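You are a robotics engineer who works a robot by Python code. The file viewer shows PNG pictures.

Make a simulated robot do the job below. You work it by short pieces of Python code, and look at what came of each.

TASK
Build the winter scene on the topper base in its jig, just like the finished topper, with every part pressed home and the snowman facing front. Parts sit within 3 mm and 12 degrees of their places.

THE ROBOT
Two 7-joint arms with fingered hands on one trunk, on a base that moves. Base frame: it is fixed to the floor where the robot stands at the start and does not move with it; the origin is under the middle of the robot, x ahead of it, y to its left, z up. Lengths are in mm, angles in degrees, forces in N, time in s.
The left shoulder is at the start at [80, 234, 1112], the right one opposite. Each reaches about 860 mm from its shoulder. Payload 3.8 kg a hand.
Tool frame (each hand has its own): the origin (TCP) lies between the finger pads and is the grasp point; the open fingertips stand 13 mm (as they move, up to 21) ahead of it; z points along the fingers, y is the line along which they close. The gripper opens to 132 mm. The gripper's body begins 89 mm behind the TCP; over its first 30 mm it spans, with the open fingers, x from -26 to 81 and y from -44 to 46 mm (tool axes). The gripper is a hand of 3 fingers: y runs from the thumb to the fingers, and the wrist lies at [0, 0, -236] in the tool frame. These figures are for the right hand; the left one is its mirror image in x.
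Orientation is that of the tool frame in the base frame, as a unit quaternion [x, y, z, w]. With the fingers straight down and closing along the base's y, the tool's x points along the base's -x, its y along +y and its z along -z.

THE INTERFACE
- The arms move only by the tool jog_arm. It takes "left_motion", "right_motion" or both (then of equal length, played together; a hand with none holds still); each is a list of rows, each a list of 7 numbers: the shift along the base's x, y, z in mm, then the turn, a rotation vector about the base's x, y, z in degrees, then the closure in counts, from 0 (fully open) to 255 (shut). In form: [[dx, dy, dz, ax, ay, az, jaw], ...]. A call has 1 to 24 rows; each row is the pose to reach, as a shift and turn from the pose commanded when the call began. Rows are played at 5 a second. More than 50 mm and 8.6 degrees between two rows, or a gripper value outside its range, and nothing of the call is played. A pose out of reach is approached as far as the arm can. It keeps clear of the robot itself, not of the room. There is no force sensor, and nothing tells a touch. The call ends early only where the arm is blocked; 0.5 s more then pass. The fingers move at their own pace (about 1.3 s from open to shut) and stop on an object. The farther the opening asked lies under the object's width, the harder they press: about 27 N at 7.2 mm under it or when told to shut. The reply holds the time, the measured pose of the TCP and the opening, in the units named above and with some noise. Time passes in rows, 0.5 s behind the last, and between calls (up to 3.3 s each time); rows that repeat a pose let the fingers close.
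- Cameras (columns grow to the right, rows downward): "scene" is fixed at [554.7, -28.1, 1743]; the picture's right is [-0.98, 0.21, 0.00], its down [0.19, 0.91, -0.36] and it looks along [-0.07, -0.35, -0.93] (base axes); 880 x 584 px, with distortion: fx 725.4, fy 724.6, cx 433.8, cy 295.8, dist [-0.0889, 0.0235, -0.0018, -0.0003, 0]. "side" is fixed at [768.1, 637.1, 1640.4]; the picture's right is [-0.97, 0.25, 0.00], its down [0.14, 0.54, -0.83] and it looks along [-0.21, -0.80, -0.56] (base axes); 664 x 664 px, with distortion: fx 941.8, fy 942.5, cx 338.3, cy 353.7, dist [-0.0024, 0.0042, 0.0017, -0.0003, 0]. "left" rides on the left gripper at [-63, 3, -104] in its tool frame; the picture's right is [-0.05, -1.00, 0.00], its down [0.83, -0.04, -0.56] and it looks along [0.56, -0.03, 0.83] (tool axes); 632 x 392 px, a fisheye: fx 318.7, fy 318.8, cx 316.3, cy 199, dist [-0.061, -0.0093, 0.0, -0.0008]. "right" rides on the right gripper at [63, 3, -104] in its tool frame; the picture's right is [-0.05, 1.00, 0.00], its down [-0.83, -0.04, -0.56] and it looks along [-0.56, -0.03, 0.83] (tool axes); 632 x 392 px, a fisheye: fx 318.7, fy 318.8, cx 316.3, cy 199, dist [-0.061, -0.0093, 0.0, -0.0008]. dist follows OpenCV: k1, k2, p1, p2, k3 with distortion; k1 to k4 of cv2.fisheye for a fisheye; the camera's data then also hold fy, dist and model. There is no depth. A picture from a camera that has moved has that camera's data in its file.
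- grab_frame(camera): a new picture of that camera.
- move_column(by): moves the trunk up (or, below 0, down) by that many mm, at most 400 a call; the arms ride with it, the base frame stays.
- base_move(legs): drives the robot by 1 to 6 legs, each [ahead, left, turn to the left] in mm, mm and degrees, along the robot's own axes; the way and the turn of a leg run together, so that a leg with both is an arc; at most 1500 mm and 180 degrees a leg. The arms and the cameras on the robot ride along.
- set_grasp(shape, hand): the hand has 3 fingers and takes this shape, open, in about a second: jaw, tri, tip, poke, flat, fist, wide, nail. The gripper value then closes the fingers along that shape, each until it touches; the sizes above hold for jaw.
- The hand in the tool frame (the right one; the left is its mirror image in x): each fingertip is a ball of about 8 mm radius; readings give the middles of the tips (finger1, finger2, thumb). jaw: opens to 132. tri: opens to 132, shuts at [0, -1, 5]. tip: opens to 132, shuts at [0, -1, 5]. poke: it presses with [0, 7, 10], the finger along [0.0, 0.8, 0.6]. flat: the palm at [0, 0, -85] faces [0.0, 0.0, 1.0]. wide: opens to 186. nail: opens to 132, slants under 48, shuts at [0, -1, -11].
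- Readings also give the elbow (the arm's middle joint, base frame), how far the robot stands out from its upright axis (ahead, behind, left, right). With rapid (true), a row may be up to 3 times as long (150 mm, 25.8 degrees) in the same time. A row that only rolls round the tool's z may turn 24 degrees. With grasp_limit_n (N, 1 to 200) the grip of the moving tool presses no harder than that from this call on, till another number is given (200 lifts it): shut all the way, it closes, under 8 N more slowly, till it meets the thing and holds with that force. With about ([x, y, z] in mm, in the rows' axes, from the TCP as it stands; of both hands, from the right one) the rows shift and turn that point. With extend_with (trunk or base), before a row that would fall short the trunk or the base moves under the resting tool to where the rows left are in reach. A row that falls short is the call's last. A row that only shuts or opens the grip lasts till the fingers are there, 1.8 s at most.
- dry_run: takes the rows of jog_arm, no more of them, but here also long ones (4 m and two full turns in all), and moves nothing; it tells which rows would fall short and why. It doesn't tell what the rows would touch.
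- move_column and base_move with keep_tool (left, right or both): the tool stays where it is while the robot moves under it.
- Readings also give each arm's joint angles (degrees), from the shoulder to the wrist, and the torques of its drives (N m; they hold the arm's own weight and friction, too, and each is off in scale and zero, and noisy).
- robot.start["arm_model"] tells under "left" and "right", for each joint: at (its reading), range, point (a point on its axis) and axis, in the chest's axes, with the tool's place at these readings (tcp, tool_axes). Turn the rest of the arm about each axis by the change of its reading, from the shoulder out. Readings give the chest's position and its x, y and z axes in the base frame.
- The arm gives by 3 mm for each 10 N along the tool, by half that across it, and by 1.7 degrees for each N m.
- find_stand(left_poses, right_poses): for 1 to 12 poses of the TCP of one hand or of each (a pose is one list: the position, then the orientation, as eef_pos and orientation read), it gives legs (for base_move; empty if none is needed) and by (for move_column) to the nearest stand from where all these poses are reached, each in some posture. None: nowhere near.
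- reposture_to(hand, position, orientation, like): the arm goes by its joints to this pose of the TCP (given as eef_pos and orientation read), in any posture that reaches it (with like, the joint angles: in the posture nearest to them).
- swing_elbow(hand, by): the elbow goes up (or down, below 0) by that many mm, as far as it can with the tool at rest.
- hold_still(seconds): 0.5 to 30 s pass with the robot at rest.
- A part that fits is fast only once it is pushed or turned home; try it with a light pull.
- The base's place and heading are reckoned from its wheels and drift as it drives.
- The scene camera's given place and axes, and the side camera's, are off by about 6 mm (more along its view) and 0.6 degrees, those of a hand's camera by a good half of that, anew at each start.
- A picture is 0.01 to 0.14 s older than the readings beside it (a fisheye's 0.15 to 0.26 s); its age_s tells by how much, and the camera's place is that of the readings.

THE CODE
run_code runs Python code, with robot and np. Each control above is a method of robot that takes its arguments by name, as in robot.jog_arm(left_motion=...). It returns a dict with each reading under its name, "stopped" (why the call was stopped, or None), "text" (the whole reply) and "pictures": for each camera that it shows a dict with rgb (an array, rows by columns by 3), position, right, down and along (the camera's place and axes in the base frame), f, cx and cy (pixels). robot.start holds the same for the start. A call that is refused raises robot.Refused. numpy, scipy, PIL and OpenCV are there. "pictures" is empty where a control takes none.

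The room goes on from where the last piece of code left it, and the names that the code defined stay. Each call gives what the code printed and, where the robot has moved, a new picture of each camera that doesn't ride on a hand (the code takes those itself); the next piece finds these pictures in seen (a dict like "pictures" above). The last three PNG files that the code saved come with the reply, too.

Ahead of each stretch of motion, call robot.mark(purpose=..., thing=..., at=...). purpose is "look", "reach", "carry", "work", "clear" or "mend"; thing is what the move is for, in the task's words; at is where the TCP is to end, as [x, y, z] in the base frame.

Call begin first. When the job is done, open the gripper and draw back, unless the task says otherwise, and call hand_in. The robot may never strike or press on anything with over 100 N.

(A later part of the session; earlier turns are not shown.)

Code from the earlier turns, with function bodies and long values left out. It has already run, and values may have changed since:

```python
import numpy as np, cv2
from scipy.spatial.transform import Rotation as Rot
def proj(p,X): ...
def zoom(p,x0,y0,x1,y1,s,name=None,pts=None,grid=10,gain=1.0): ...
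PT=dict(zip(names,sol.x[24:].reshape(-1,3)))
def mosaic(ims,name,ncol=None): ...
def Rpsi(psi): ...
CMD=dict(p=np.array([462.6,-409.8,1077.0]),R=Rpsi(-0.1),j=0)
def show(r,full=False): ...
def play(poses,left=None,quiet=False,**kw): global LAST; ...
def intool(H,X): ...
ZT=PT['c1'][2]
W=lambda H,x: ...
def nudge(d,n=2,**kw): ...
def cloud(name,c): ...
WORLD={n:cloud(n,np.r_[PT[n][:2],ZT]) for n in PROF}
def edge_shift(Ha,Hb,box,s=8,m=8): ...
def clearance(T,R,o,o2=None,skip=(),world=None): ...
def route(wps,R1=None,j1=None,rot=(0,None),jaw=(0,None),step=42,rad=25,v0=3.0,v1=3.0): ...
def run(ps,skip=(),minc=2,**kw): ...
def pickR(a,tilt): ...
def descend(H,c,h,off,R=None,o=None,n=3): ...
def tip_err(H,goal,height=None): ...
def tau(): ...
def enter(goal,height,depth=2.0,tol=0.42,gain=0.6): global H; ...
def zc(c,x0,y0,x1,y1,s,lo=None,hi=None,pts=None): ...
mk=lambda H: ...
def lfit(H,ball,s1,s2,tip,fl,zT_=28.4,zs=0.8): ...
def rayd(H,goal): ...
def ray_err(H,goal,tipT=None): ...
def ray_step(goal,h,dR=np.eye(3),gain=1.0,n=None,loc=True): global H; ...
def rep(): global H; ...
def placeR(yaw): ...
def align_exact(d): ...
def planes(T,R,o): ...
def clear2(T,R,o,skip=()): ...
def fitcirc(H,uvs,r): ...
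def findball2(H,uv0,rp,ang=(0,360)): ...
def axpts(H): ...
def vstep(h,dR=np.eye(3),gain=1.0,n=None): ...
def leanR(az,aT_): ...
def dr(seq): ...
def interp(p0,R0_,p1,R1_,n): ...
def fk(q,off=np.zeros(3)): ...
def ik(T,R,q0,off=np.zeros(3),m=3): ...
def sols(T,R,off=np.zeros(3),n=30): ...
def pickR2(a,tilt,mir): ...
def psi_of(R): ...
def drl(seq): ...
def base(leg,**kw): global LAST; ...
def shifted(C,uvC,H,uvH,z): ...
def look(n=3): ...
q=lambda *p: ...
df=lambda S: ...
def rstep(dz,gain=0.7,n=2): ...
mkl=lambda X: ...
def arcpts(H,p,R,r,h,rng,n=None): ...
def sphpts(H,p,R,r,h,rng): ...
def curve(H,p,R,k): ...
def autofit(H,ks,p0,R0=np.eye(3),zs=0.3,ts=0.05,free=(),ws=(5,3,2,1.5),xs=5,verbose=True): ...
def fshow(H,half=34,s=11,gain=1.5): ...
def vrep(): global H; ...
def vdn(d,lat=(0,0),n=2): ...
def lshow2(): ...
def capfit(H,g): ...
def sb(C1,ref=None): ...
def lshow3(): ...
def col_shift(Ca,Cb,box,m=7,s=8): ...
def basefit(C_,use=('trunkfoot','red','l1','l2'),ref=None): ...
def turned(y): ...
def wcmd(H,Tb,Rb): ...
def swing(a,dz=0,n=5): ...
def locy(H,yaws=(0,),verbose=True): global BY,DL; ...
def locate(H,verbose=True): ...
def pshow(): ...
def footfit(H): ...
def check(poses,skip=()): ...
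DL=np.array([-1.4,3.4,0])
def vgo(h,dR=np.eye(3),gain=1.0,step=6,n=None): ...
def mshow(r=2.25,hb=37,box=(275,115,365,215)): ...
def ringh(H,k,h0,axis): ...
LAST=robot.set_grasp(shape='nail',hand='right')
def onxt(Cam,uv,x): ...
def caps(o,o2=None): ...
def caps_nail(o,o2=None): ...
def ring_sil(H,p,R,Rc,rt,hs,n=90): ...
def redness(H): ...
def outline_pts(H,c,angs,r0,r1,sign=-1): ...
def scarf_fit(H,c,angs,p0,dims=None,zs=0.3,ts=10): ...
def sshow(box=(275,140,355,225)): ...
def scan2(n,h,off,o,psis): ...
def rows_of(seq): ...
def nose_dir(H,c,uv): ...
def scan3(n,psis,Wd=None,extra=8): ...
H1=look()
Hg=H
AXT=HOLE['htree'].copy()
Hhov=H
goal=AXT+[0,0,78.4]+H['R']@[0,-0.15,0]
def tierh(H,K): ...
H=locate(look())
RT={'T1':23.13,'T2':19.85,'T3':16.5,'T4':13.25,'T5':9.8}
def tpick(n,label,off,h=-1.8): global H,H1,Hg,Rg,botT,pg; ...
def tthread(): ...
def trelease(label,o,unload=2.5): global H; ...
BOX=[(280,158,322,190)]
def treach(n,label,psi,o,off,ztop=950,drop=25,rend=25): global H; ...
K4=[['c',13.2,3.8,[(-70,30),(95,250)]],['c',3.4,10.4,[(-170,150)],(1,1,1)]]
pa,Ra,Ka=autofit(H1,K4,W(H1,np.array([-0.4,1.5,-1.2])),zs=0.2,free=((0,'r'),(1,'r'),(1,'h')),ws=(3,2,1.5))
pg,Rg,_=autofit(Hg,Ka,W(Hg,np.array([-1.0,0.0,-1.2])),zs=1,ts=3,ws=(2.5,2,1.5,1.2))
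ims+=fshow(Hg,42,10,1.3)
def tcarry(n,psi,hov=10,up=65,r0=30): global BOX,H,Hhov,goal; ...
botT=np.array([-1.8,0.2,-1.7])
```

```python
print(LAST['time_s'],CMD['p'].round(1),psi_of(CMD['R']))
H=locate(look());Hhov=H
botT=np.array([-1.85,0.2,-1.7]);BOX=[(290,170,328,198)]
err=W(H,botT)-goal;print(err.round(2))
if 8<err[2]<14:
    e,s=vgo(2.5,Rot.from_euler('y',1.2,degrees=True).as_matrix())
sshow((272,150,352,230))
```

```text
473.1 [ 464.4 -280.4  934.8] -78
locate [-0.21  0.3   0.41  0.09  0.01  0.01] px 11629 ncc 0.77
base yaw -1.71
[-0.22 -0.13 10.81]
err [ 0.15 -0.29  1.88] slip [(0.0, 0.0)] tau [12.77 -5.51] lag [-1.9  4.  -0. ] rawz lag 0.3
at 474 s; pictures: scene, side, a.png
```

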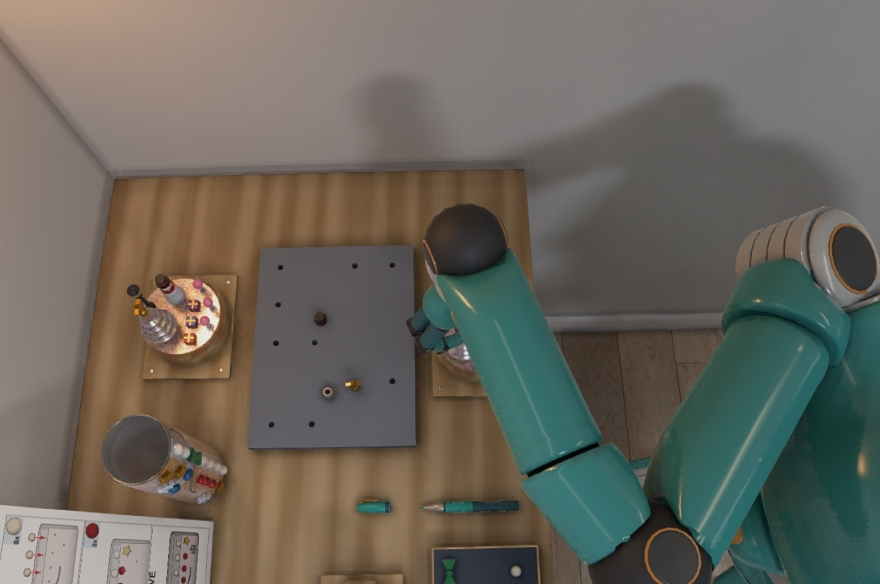

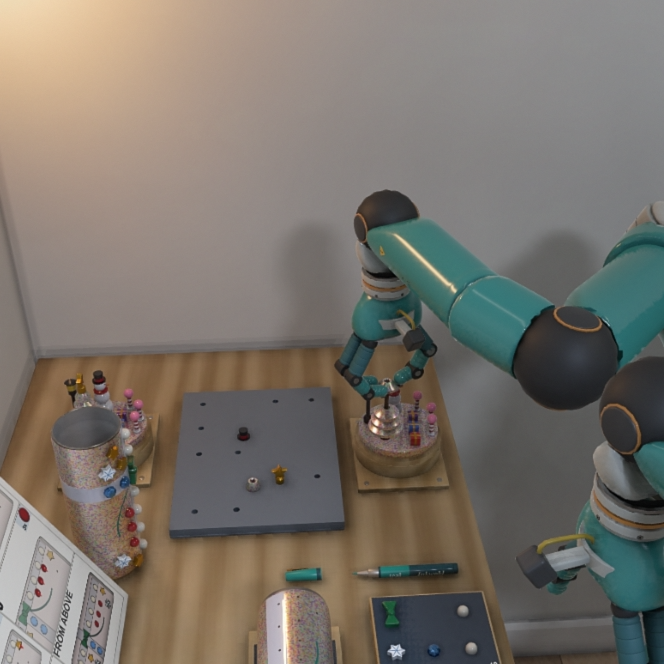

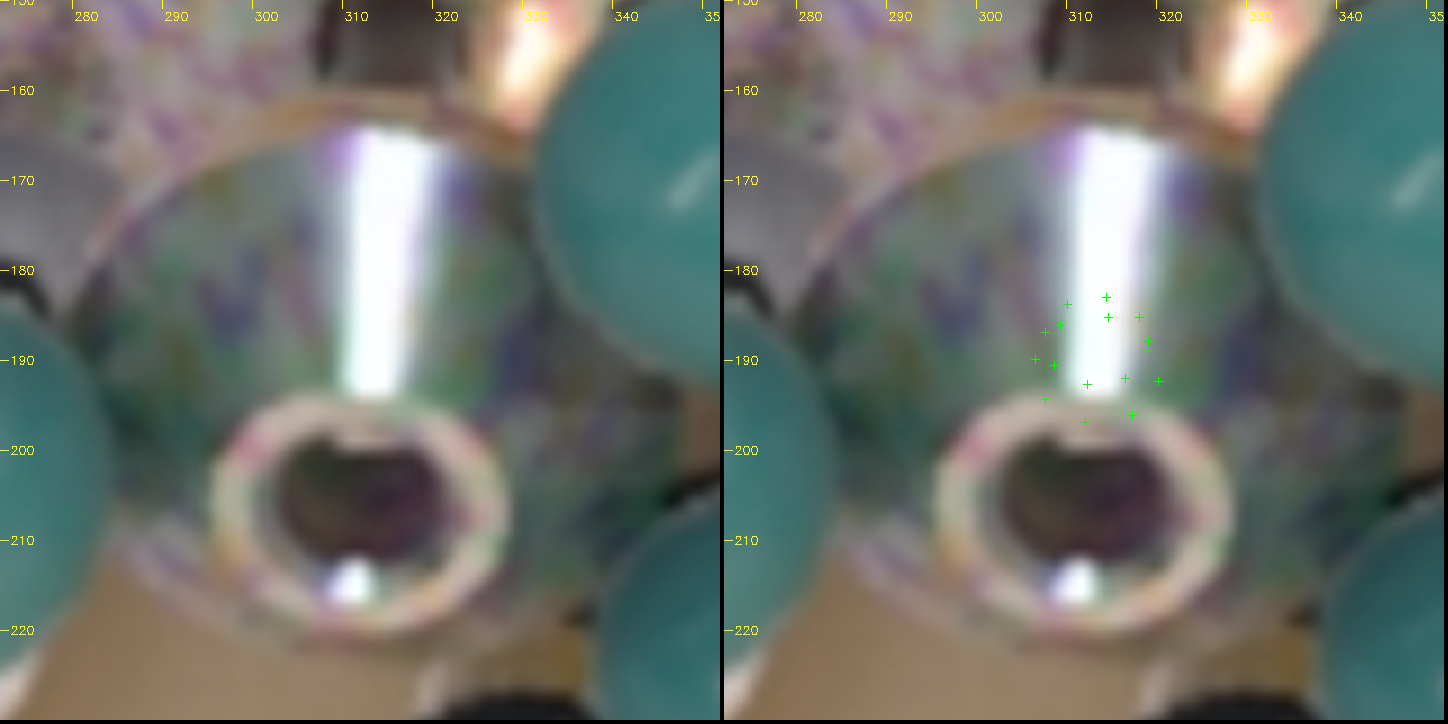

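```python
e,s=tthread()
if s<1.1 and e[2]<-4:
    e,s=vgo(-25.5,gain=0.8,step=8)
mosaic([zoom(H,220,110,410,290,5,gain=1.2)],'a.png')
```

```text
err [ 0.3   0.65 -5.49] slip [(0.0, -0.125)] tau [13.46 -6.13] lag [-1.6  4.7  0.5] rawz lag 0.3
err [  0.26   0.12 -26.4 ] slip [(-1.0, -1.125)] tau [14.31 -5.9 ] lag [-1.4  4.7 -0.5] rawz lag 0.3
at 476 s; pictures: scene, side, a.png
```

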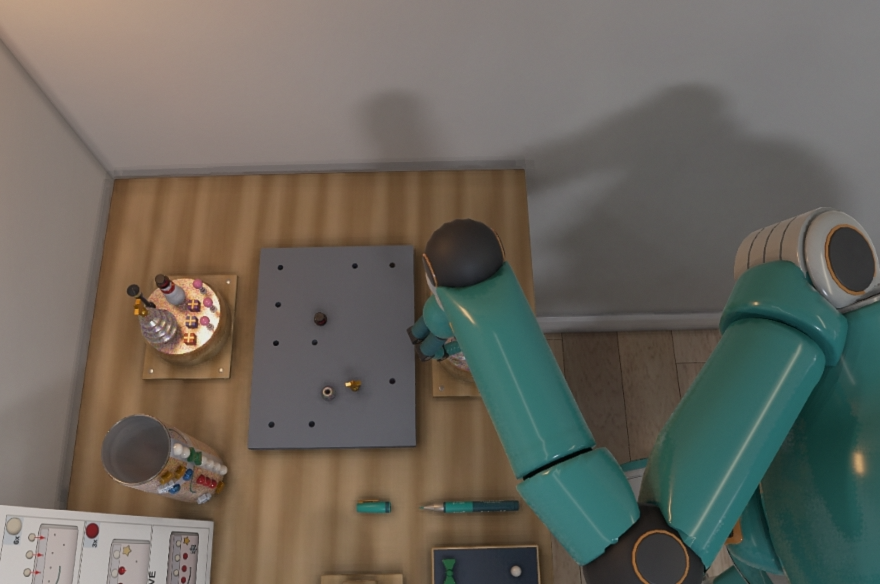

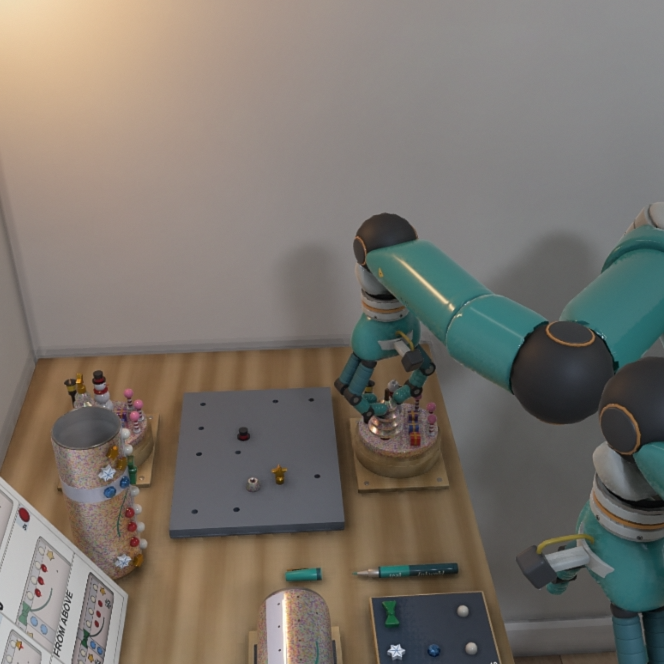

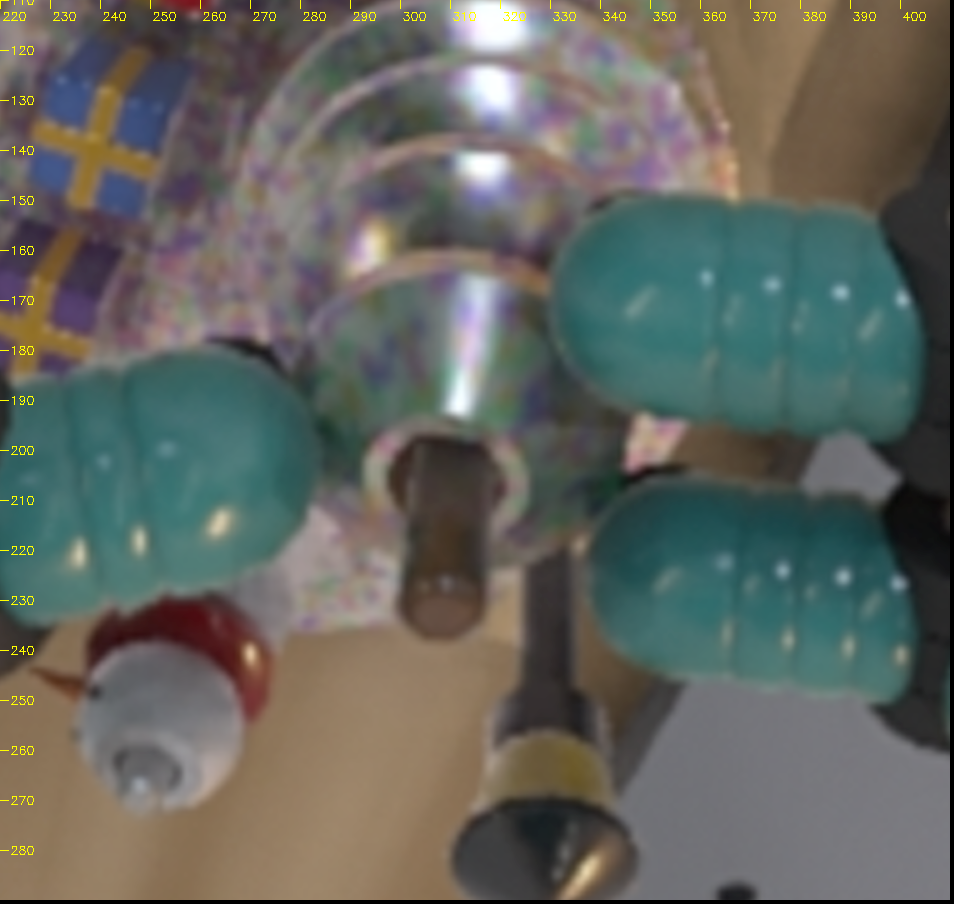

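```python
Hd7=H
robot.mark(purpose="work",thing="fourth tree tier",at=(CMD['p']-[0,0,5]).round(1).tolist())
nudge([0,0,-6],3,quiet=True);e,s=vrep();print('bottom',78.4+e[2]);Hp=H
if H['Tr'][2]-CMD['p'][2]>1.8 or tau()[1]>-5:
    trelease('fourth tree tier',28)
    pp,Rr_,_=autofit(H,[['c',13.28,3.8,[(-90,90)]],['c',4.17,11.07,[(-110,110)],(1,1,1)]],AXT+[0,0,49],zs=0.5,ts=1,ws=(2,1.5));print(pp-AXT)
    mosaic([zoom(Hp,240,110,380,250,6,gain=1.1),fshow(H,70,6,1.1)[1]],'a.png')
```

```text
err [  0.33  -0.84 -30.61] slip [(-1.875, 1.0)] tau [12.3  -5.08] lag [-1.4  3.7  1.2] rawz lag 1.4
bottom 47.78669172671064
at 477 s; pictures: scene, side
```

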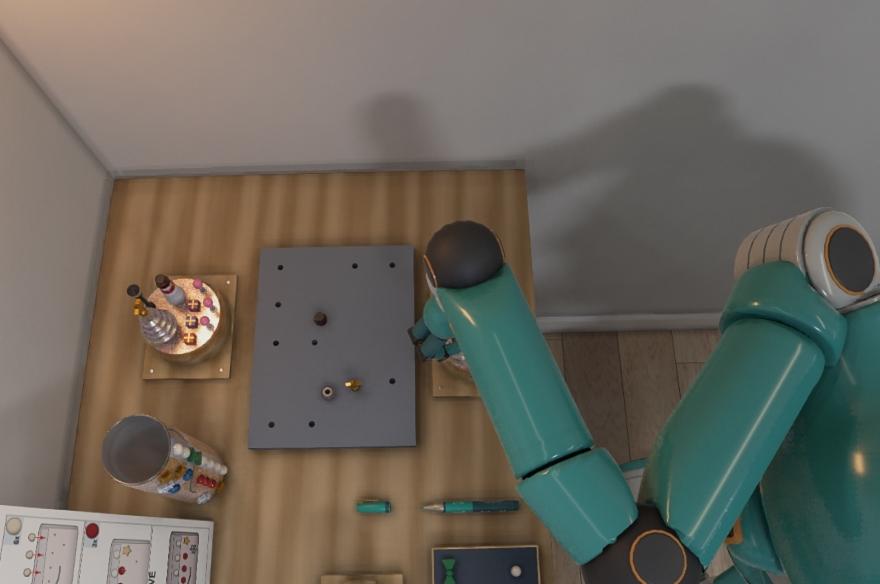

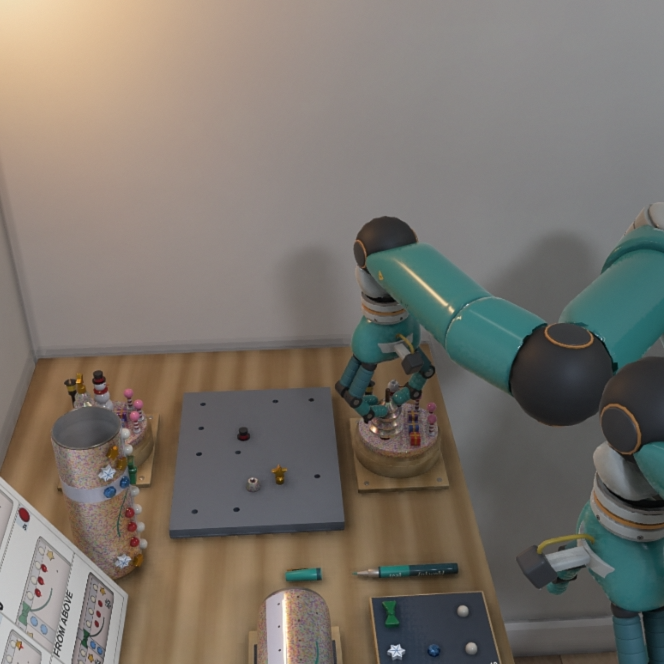

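```python
trelease('fourth tree tier',28,unload=1.5)
pp,Rr_,_=autofit(H,[['c',13.28,3.8,[(-90,90)]],['c',4.17,11.07,[(-110,110)],(1,1,1)]],AXT+[0,0,49],zs=0.5,ts=1,ws=(2,1.5));print(pp-AXT)
mosaic([zoom(Hp,240,110,380,250,6,gain=1.1),fshow(H,70,6,1.1)[1]],'a.png');Hd8=H
WORLD['T4']=cloud('T4',AXT+[0,0,48.8])
for psi in range(-60,50,10):
    R=Rpsi(psi);c=np.r_[PT['T5'][:2],ZT-1.5]-R@[0,1.5,0]
    print(psi,clearance(c,R,21,skip=('T5',)), min(clearance(AXT+[0,0,z]-R@[0,1,0],R,20,skip=('trunk','T1','T2','T3','T4')) for z in(57,65,75,85)))
```

```text
locate [-0.32  0.81 -1.18  0.15 -0.13 -0.38] px 10328 ncc 0.79
base yaw -1.32
base [ 462.92 -277.58  897.26] axis [-0.008 -0.004  1.   ] rms 0.69  tool [-1.46  0.13 14.01]
[-0.28681104  0.15699098 49.20555711]
-60 (-1.2, 'star') (18.7, 'sball')
-50 (4.7, 'star') (13.4, 'sball')
-40 (9.9, 'star') (9.4, 'sball')
-30 (13.9, 'star') (7.2, 'sball')
-20 (17.3, 'star') (7.8, 'sball')
-10 (17.1, 'star') (7.2, 'lhead')
0 (13.8, 'star') (3.7, 'lhead')
10 (10.5, 'star') (0.7, 'lhead')
20 (7.4, 'star') (-1.5, 'lhead')
30 (4.2, 'star') (-0.2, 'lhead')
40 (0.2, 'star') (2.9, 'lhead')
at 480 s; pictures: scene, side, a.png
```

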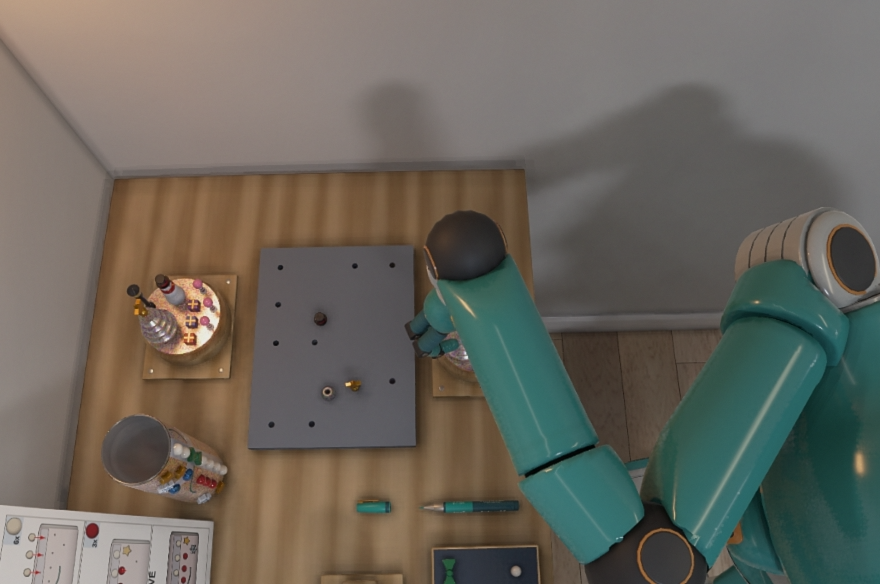

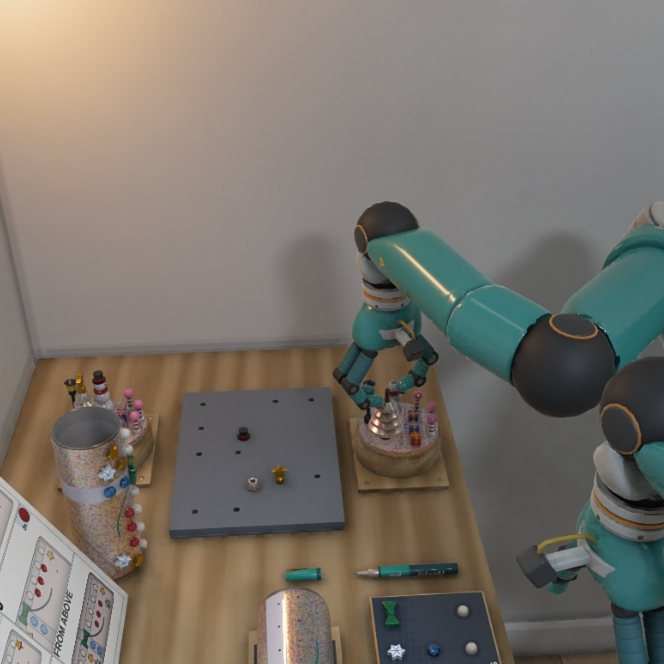

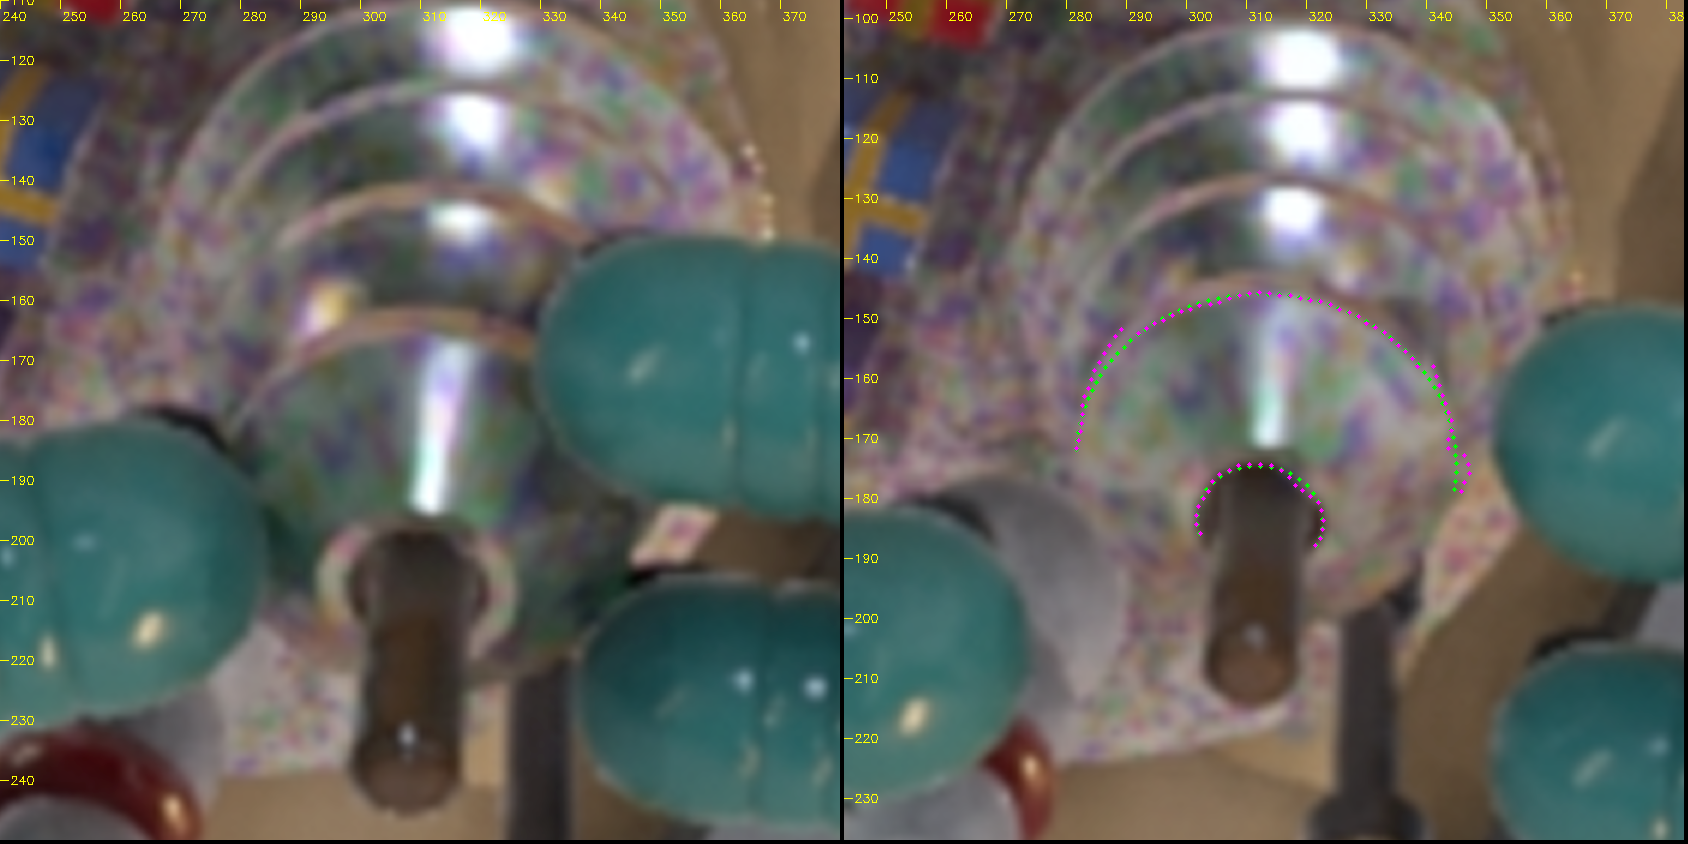

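```python
RT['T5']=10.0
pt,Kt=treach('T5','smallest tree tier',-33,21,[0,1.8],drop=40,rend=40)
Hs0=H
zoom(H,220,20,420,230,5,'b.png',gain=1.2);
```

```text
clear (11.5, 'trunk') rows 12
t 482.4 stop None pos [645.9, -254.3, 836.9] err [0.4 9.9 0.3] rot [-0.15  0.28  0.01] open 21.3
   tips [[12.0, 17.9, -11.2], [-12.1, 19.8, -10.4], [0.0, -19.0, -12.6]] elbow [437.9, -44.0, 1111.8] q [123.2, -8.3, 115.2, 84.6, 88.4, 82.5, 72.9] tau [18.26, 3.51, -6.47, 1.24, 0.19, -0.09, -0.01]
base [ 646.39 -262.31  814.6 ] axis [-0. -0.  1.] rms 0.86 [(np.float64(10.03), 3.8), (4.05, np.float64(11.73))] tool [ 0.5   1.78 22.43]
at 482 s; pictures: scene, side, a.png, b.png
```

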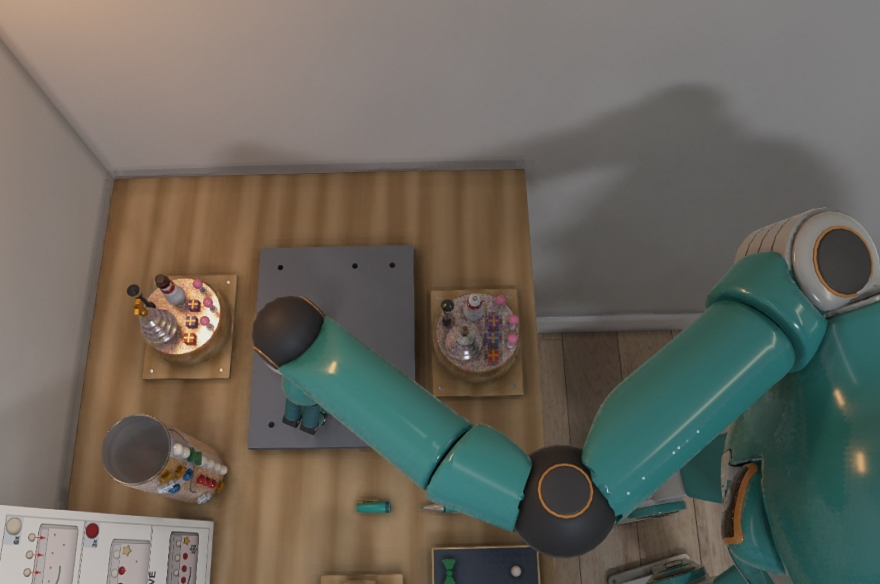

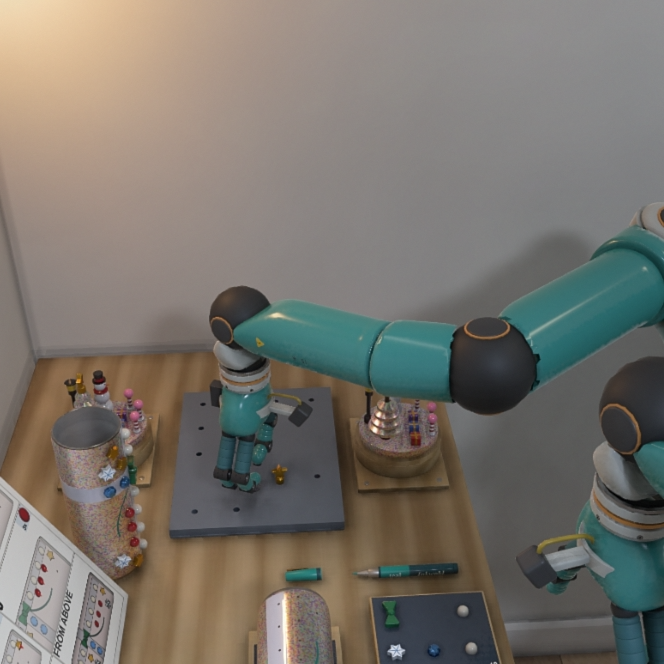

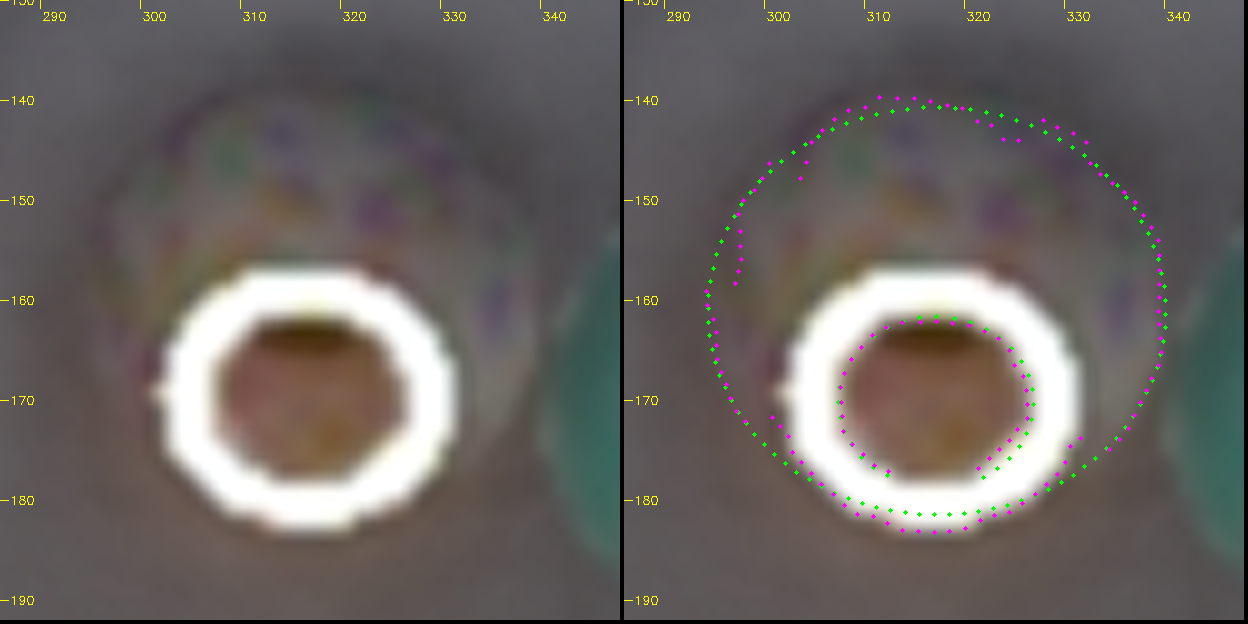

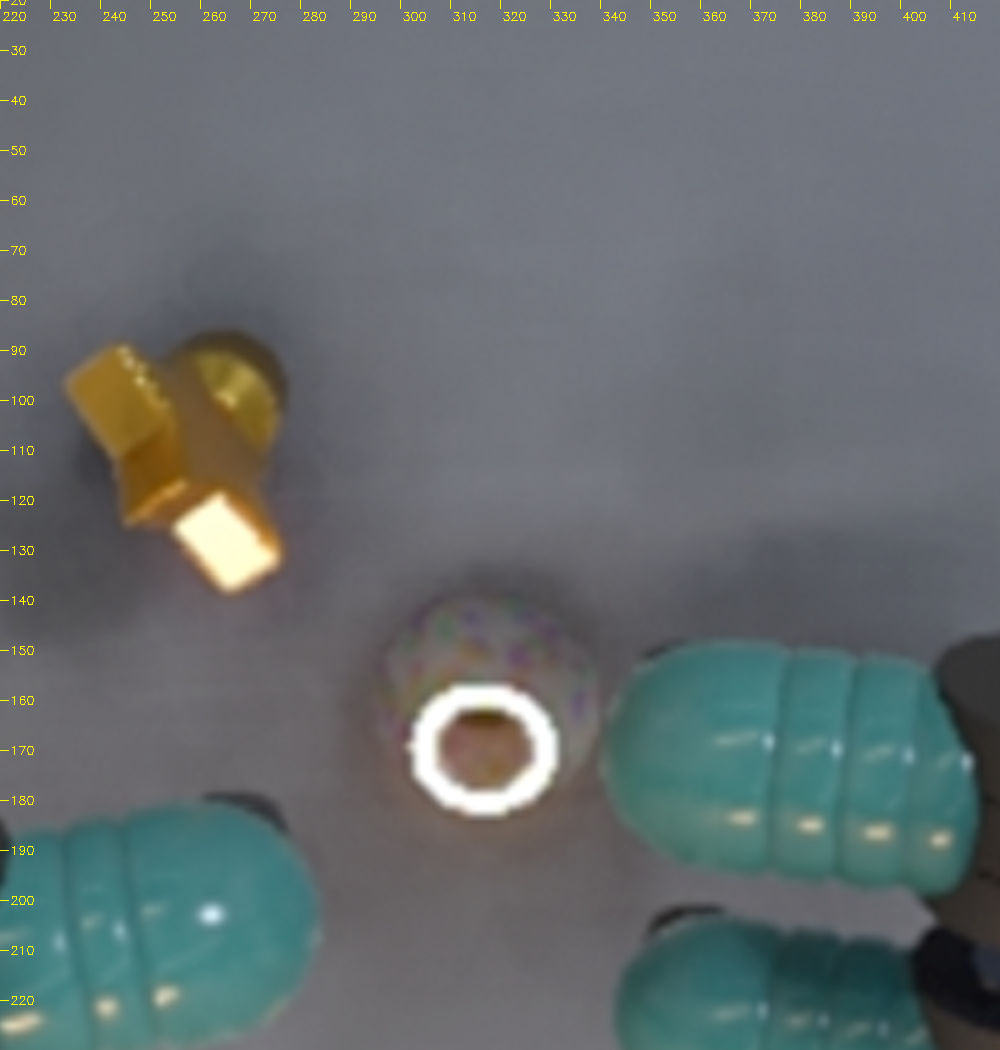

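```python
Kt=[['c',6.0,11.0,[(-180,180)],(-1,-1,-1)],['c',4.05,11.0,[(-180,180)],(1,1,1)]]
pt,_,Kt=autofit(H,Kt,pt,zs=0.02,free=((0,'r'),(1,'r')),ws=(3,2,1.5))
off=[0,2.0]
robot.mark(purpose="reach",thing="smallest tree tier",at=[float(pt[0]),float(pt[1]),ZT-1.6])
H=descend(H,pt,-1.6,off,n=4);show(LAST);H1=H
p1,_,_=autofit(H,Kt,pt,zs=0.3)
mosaic(fshow(H,45,9,1.3),'a.png')
```

```text
base [ 646.52 -262.62  814.6 ] axis [-0. -0.  1.] rms 0.33 [(np.float64(6.28), 11.0), (np.float64(3.88), 11.0)] tool [ 0.22  1.58 22.43]
t 483.6 stop None pos [646.5, -254.2, 812.0] err [ 1.5 10.3 -1. ] rot [-0.15  0.28 -0.1 ] open 21.4
   tips [[12.0, 17.9, -11.2], [-12.1, 19.8, -10.4], [0.0, -19.0, -12.6]] elbow [436.4, -46.2, 1099.4] q [121.1, -8.7, 116.0, 84.2, 90.2, 80.6, 72.9] tau [17.2, 3.9, -5.78, 1.41, 0.06, -0.15, -0.11]
base [ 645.74 -261.71  814.07] axis [ 0. -0.  1.] rms 0.63  tool [ 0.51  2.26 -1.73]
at 484 s; pictures: scene, side, a.png
```

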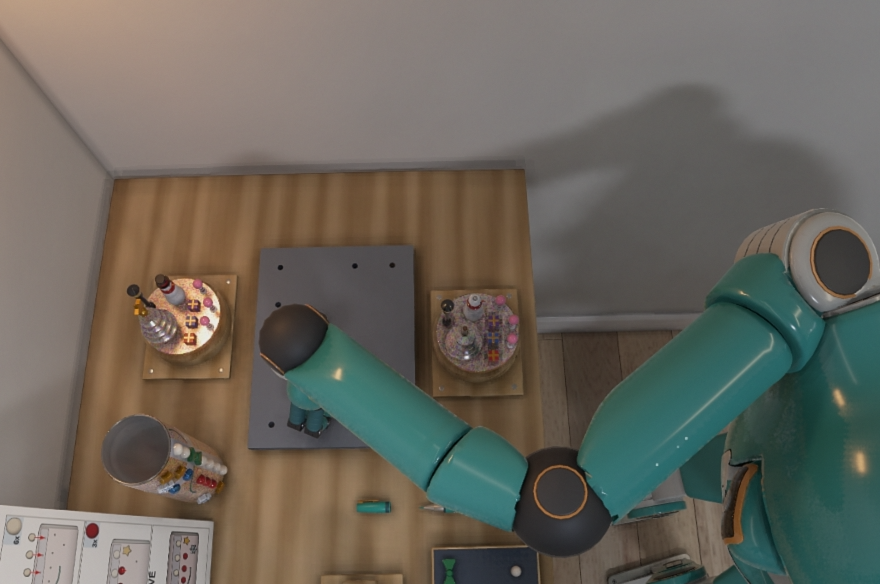

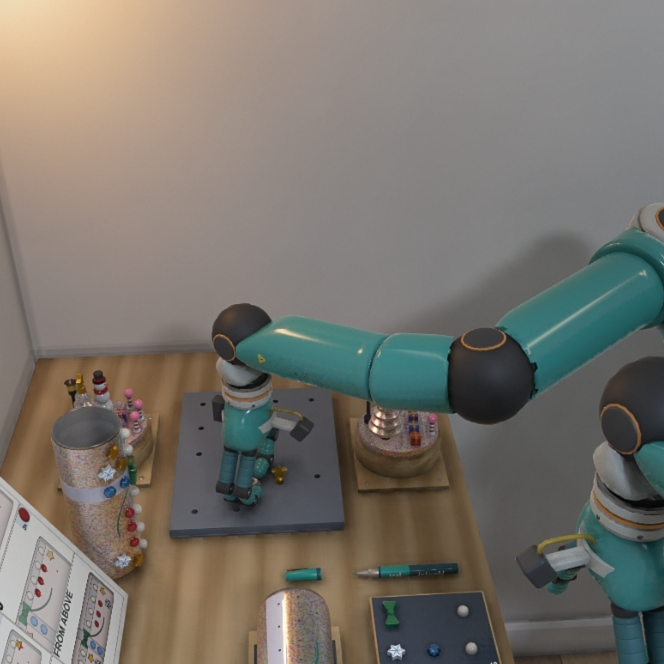

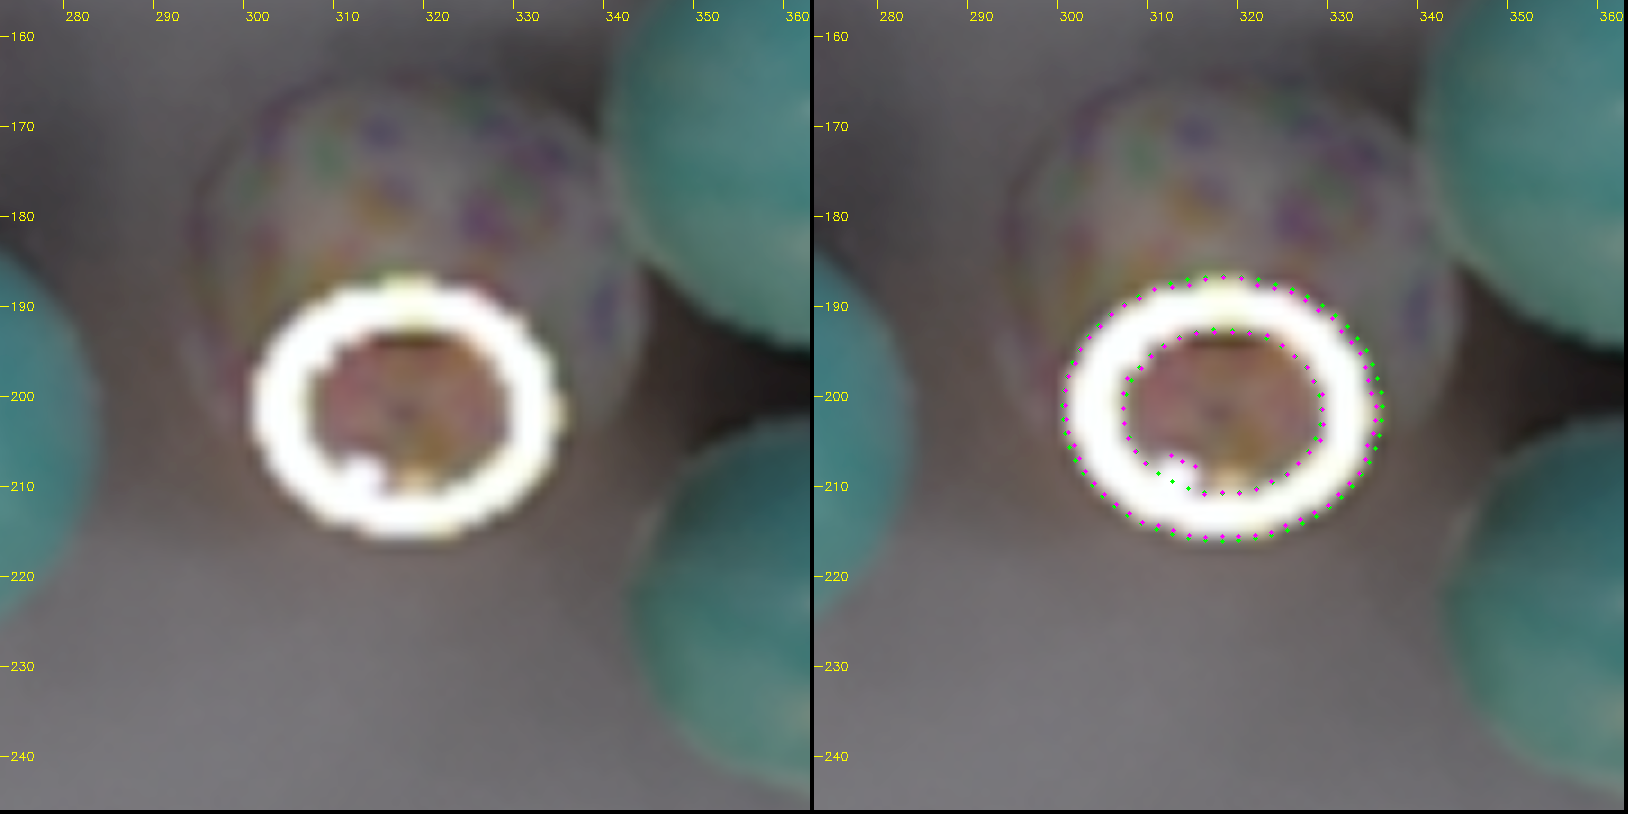

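```python
p=CMD['p'].copy();R=CMD['R']
play([(p,R,255),(p,R,255)],grasp_limit_n=5)
robot.mark(purpose="carry",thing="smallest tree tier",at=(AXT+[0,0,59]).round(1).tolist())
play([(p+[0,0,z],R,255) for z in(4,11,19)])
H=look();Hg=H
mosaic([zoom(H1,275,150,360,235,10,gain=1.5),zoom(H,275,150,360,235,10,gain=1.5)],'a.png')
```

```text
t 485.1 stop None pos [646.3, -254.2, 812.2] err [ 1.3 10.3 -0.8] rot [-0.26  0.32  0.01] open 10.1
   tips [[12.1, 13.0, -11.3], [-11.5, 12.3, -11.1], [0.5, -15.5, -11.5]] elbow [436.4, -46.2, 1099.4] q [121.1, -8.8, 116.0, 84.2, 90.2, 80.6, 72.9] tau [17.14, 4.29, -5.98, 1.58, -0.05, -0.03, -0.04]
t 486.2 stop None pos [645.1, -255.1, 832.4] err [0.1 9.4 0.4] rot [-0.19  0.17  0.01] open 10.0
   tips [[12.1, 13.0, -11.3], [-12.0, 13.3, -10.8], [0.5, -15.5, -11.5]] elbow [435.8, -47.4, 1109.5] q [122.7, -8.6, 115.1, 84.9, 89.0, 82.3, 72.7] tau [17.57, 3.92, -6.65, 0.79, -0.02, 0.09, -0.11]
at 486 s; pictures: scene, side, a.png
```

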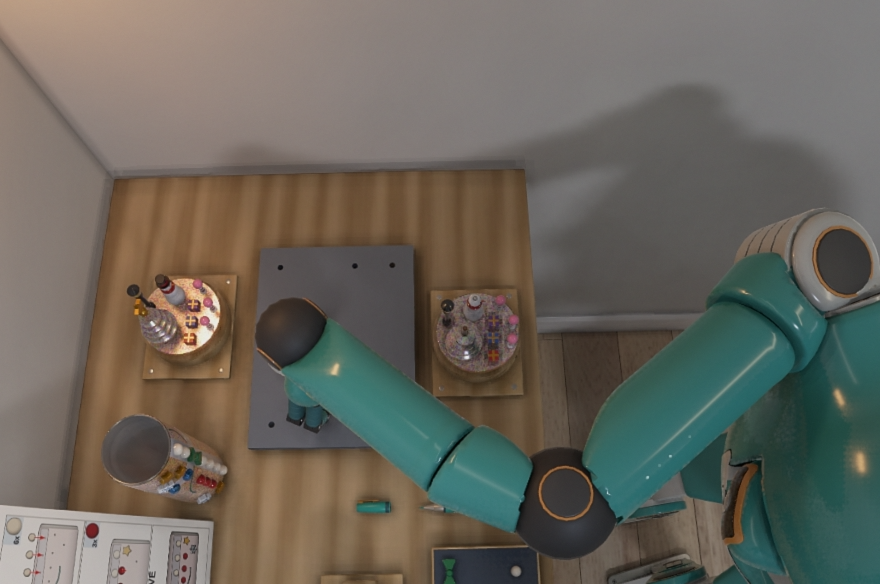

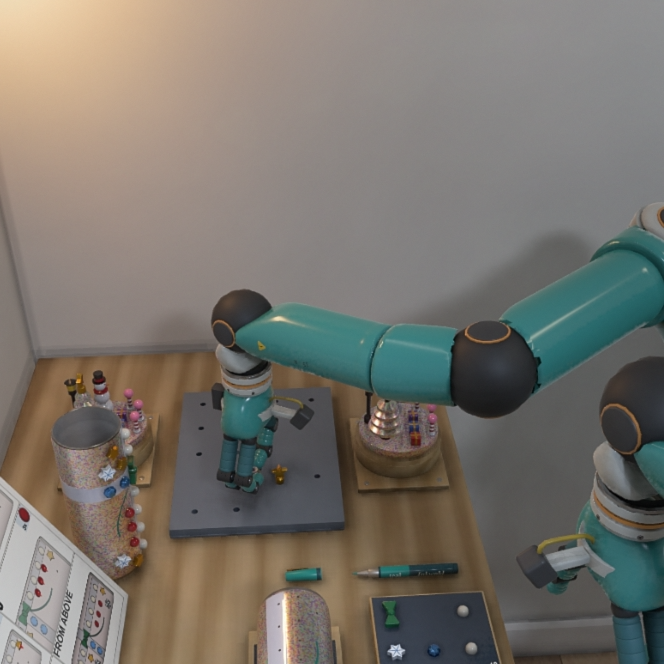

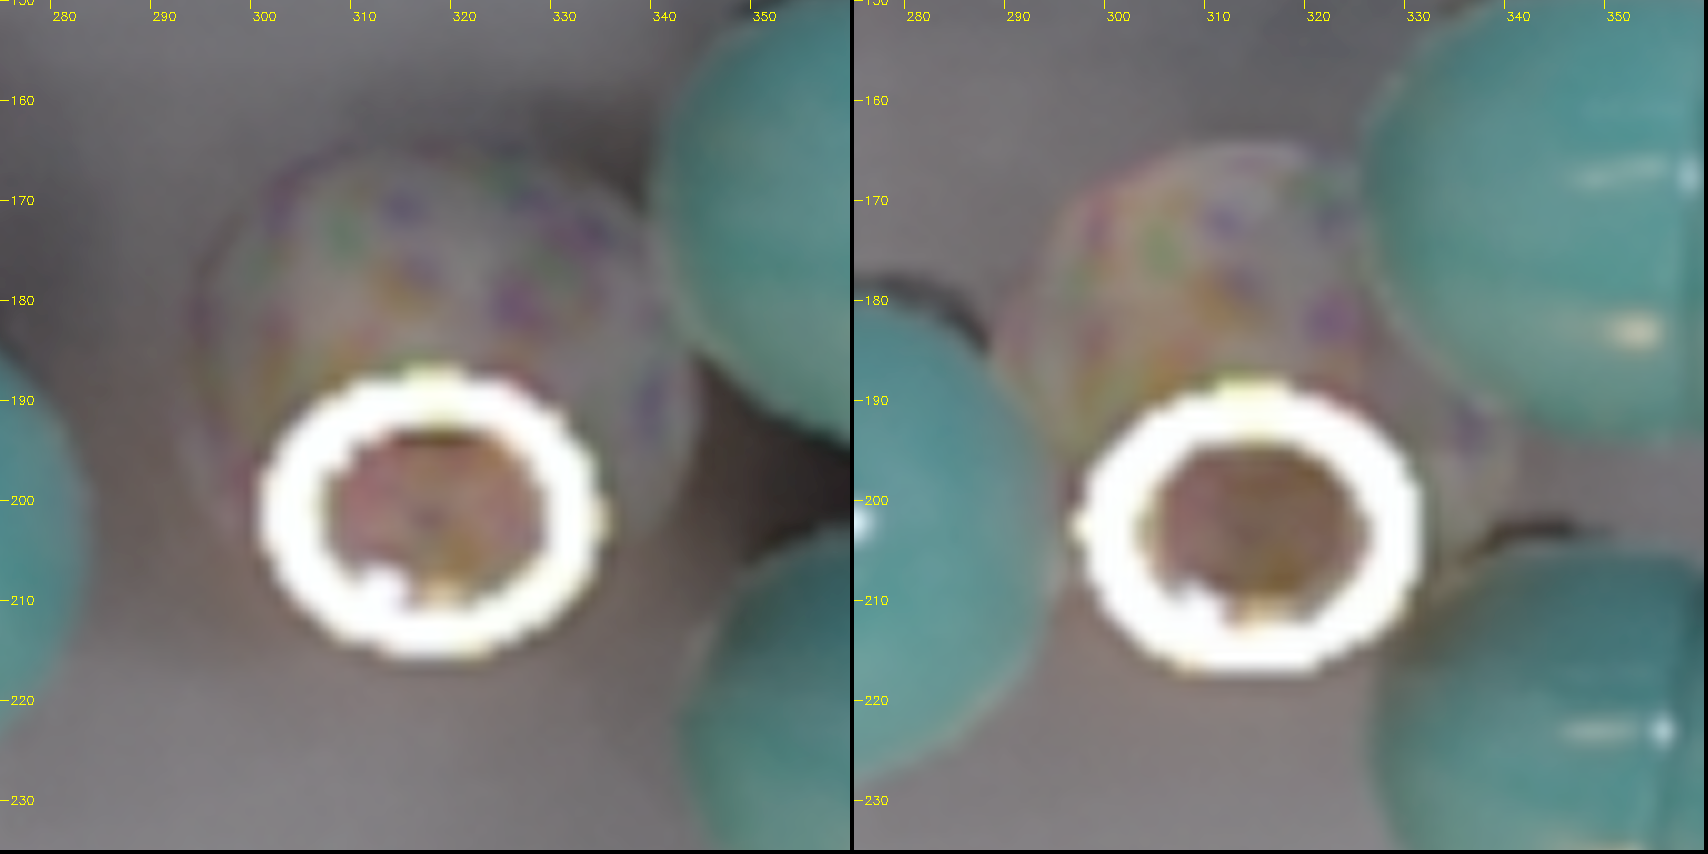

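```python
pg,Rg,_=autofit(Hg,Kt,W(Hg,np.array([0,1.0,-1.6])),zs=0.3,ts=0.3,ws=(2,1.5));botT=intool(Hg,pg)[0]
tcarry('T5',-56,up=70,r0=45)
K5=[['c',6.15,11.0,[(-170,170)]],['c',4.05,11.0,[(-150,150)],(1,1,1)]]
ph,Rh,_=autofit(H,K5,W(H,botT),zs=0.1,ts=0.3,ws=(2,1.5))
mosaic(fshow(H,45,9,1.1),'a.png')
```

```text
base [ 645.08 -264.17  833.25] axis [ 0.001 -0.     1.   ] rms 0.51  tool [-0.34  0.97 -1.43]
clear (12.6, 'star') rows 12
locate [ 0.11  0.16  1.    0.06  0.03 -0.3 ] px 14372 ncc 0.78
base yaw -1.4
slip since pick (0.125, 1.125, 0.84) err [-0.79 -0.76 11.99]
base [ 462.65 -278.7   938.45] axis [0.001 0.001 1.   ] rms 0.51  tool [-0.65  1.04 -1.43]
at 489 s; pictures: scene, side, a.png
```

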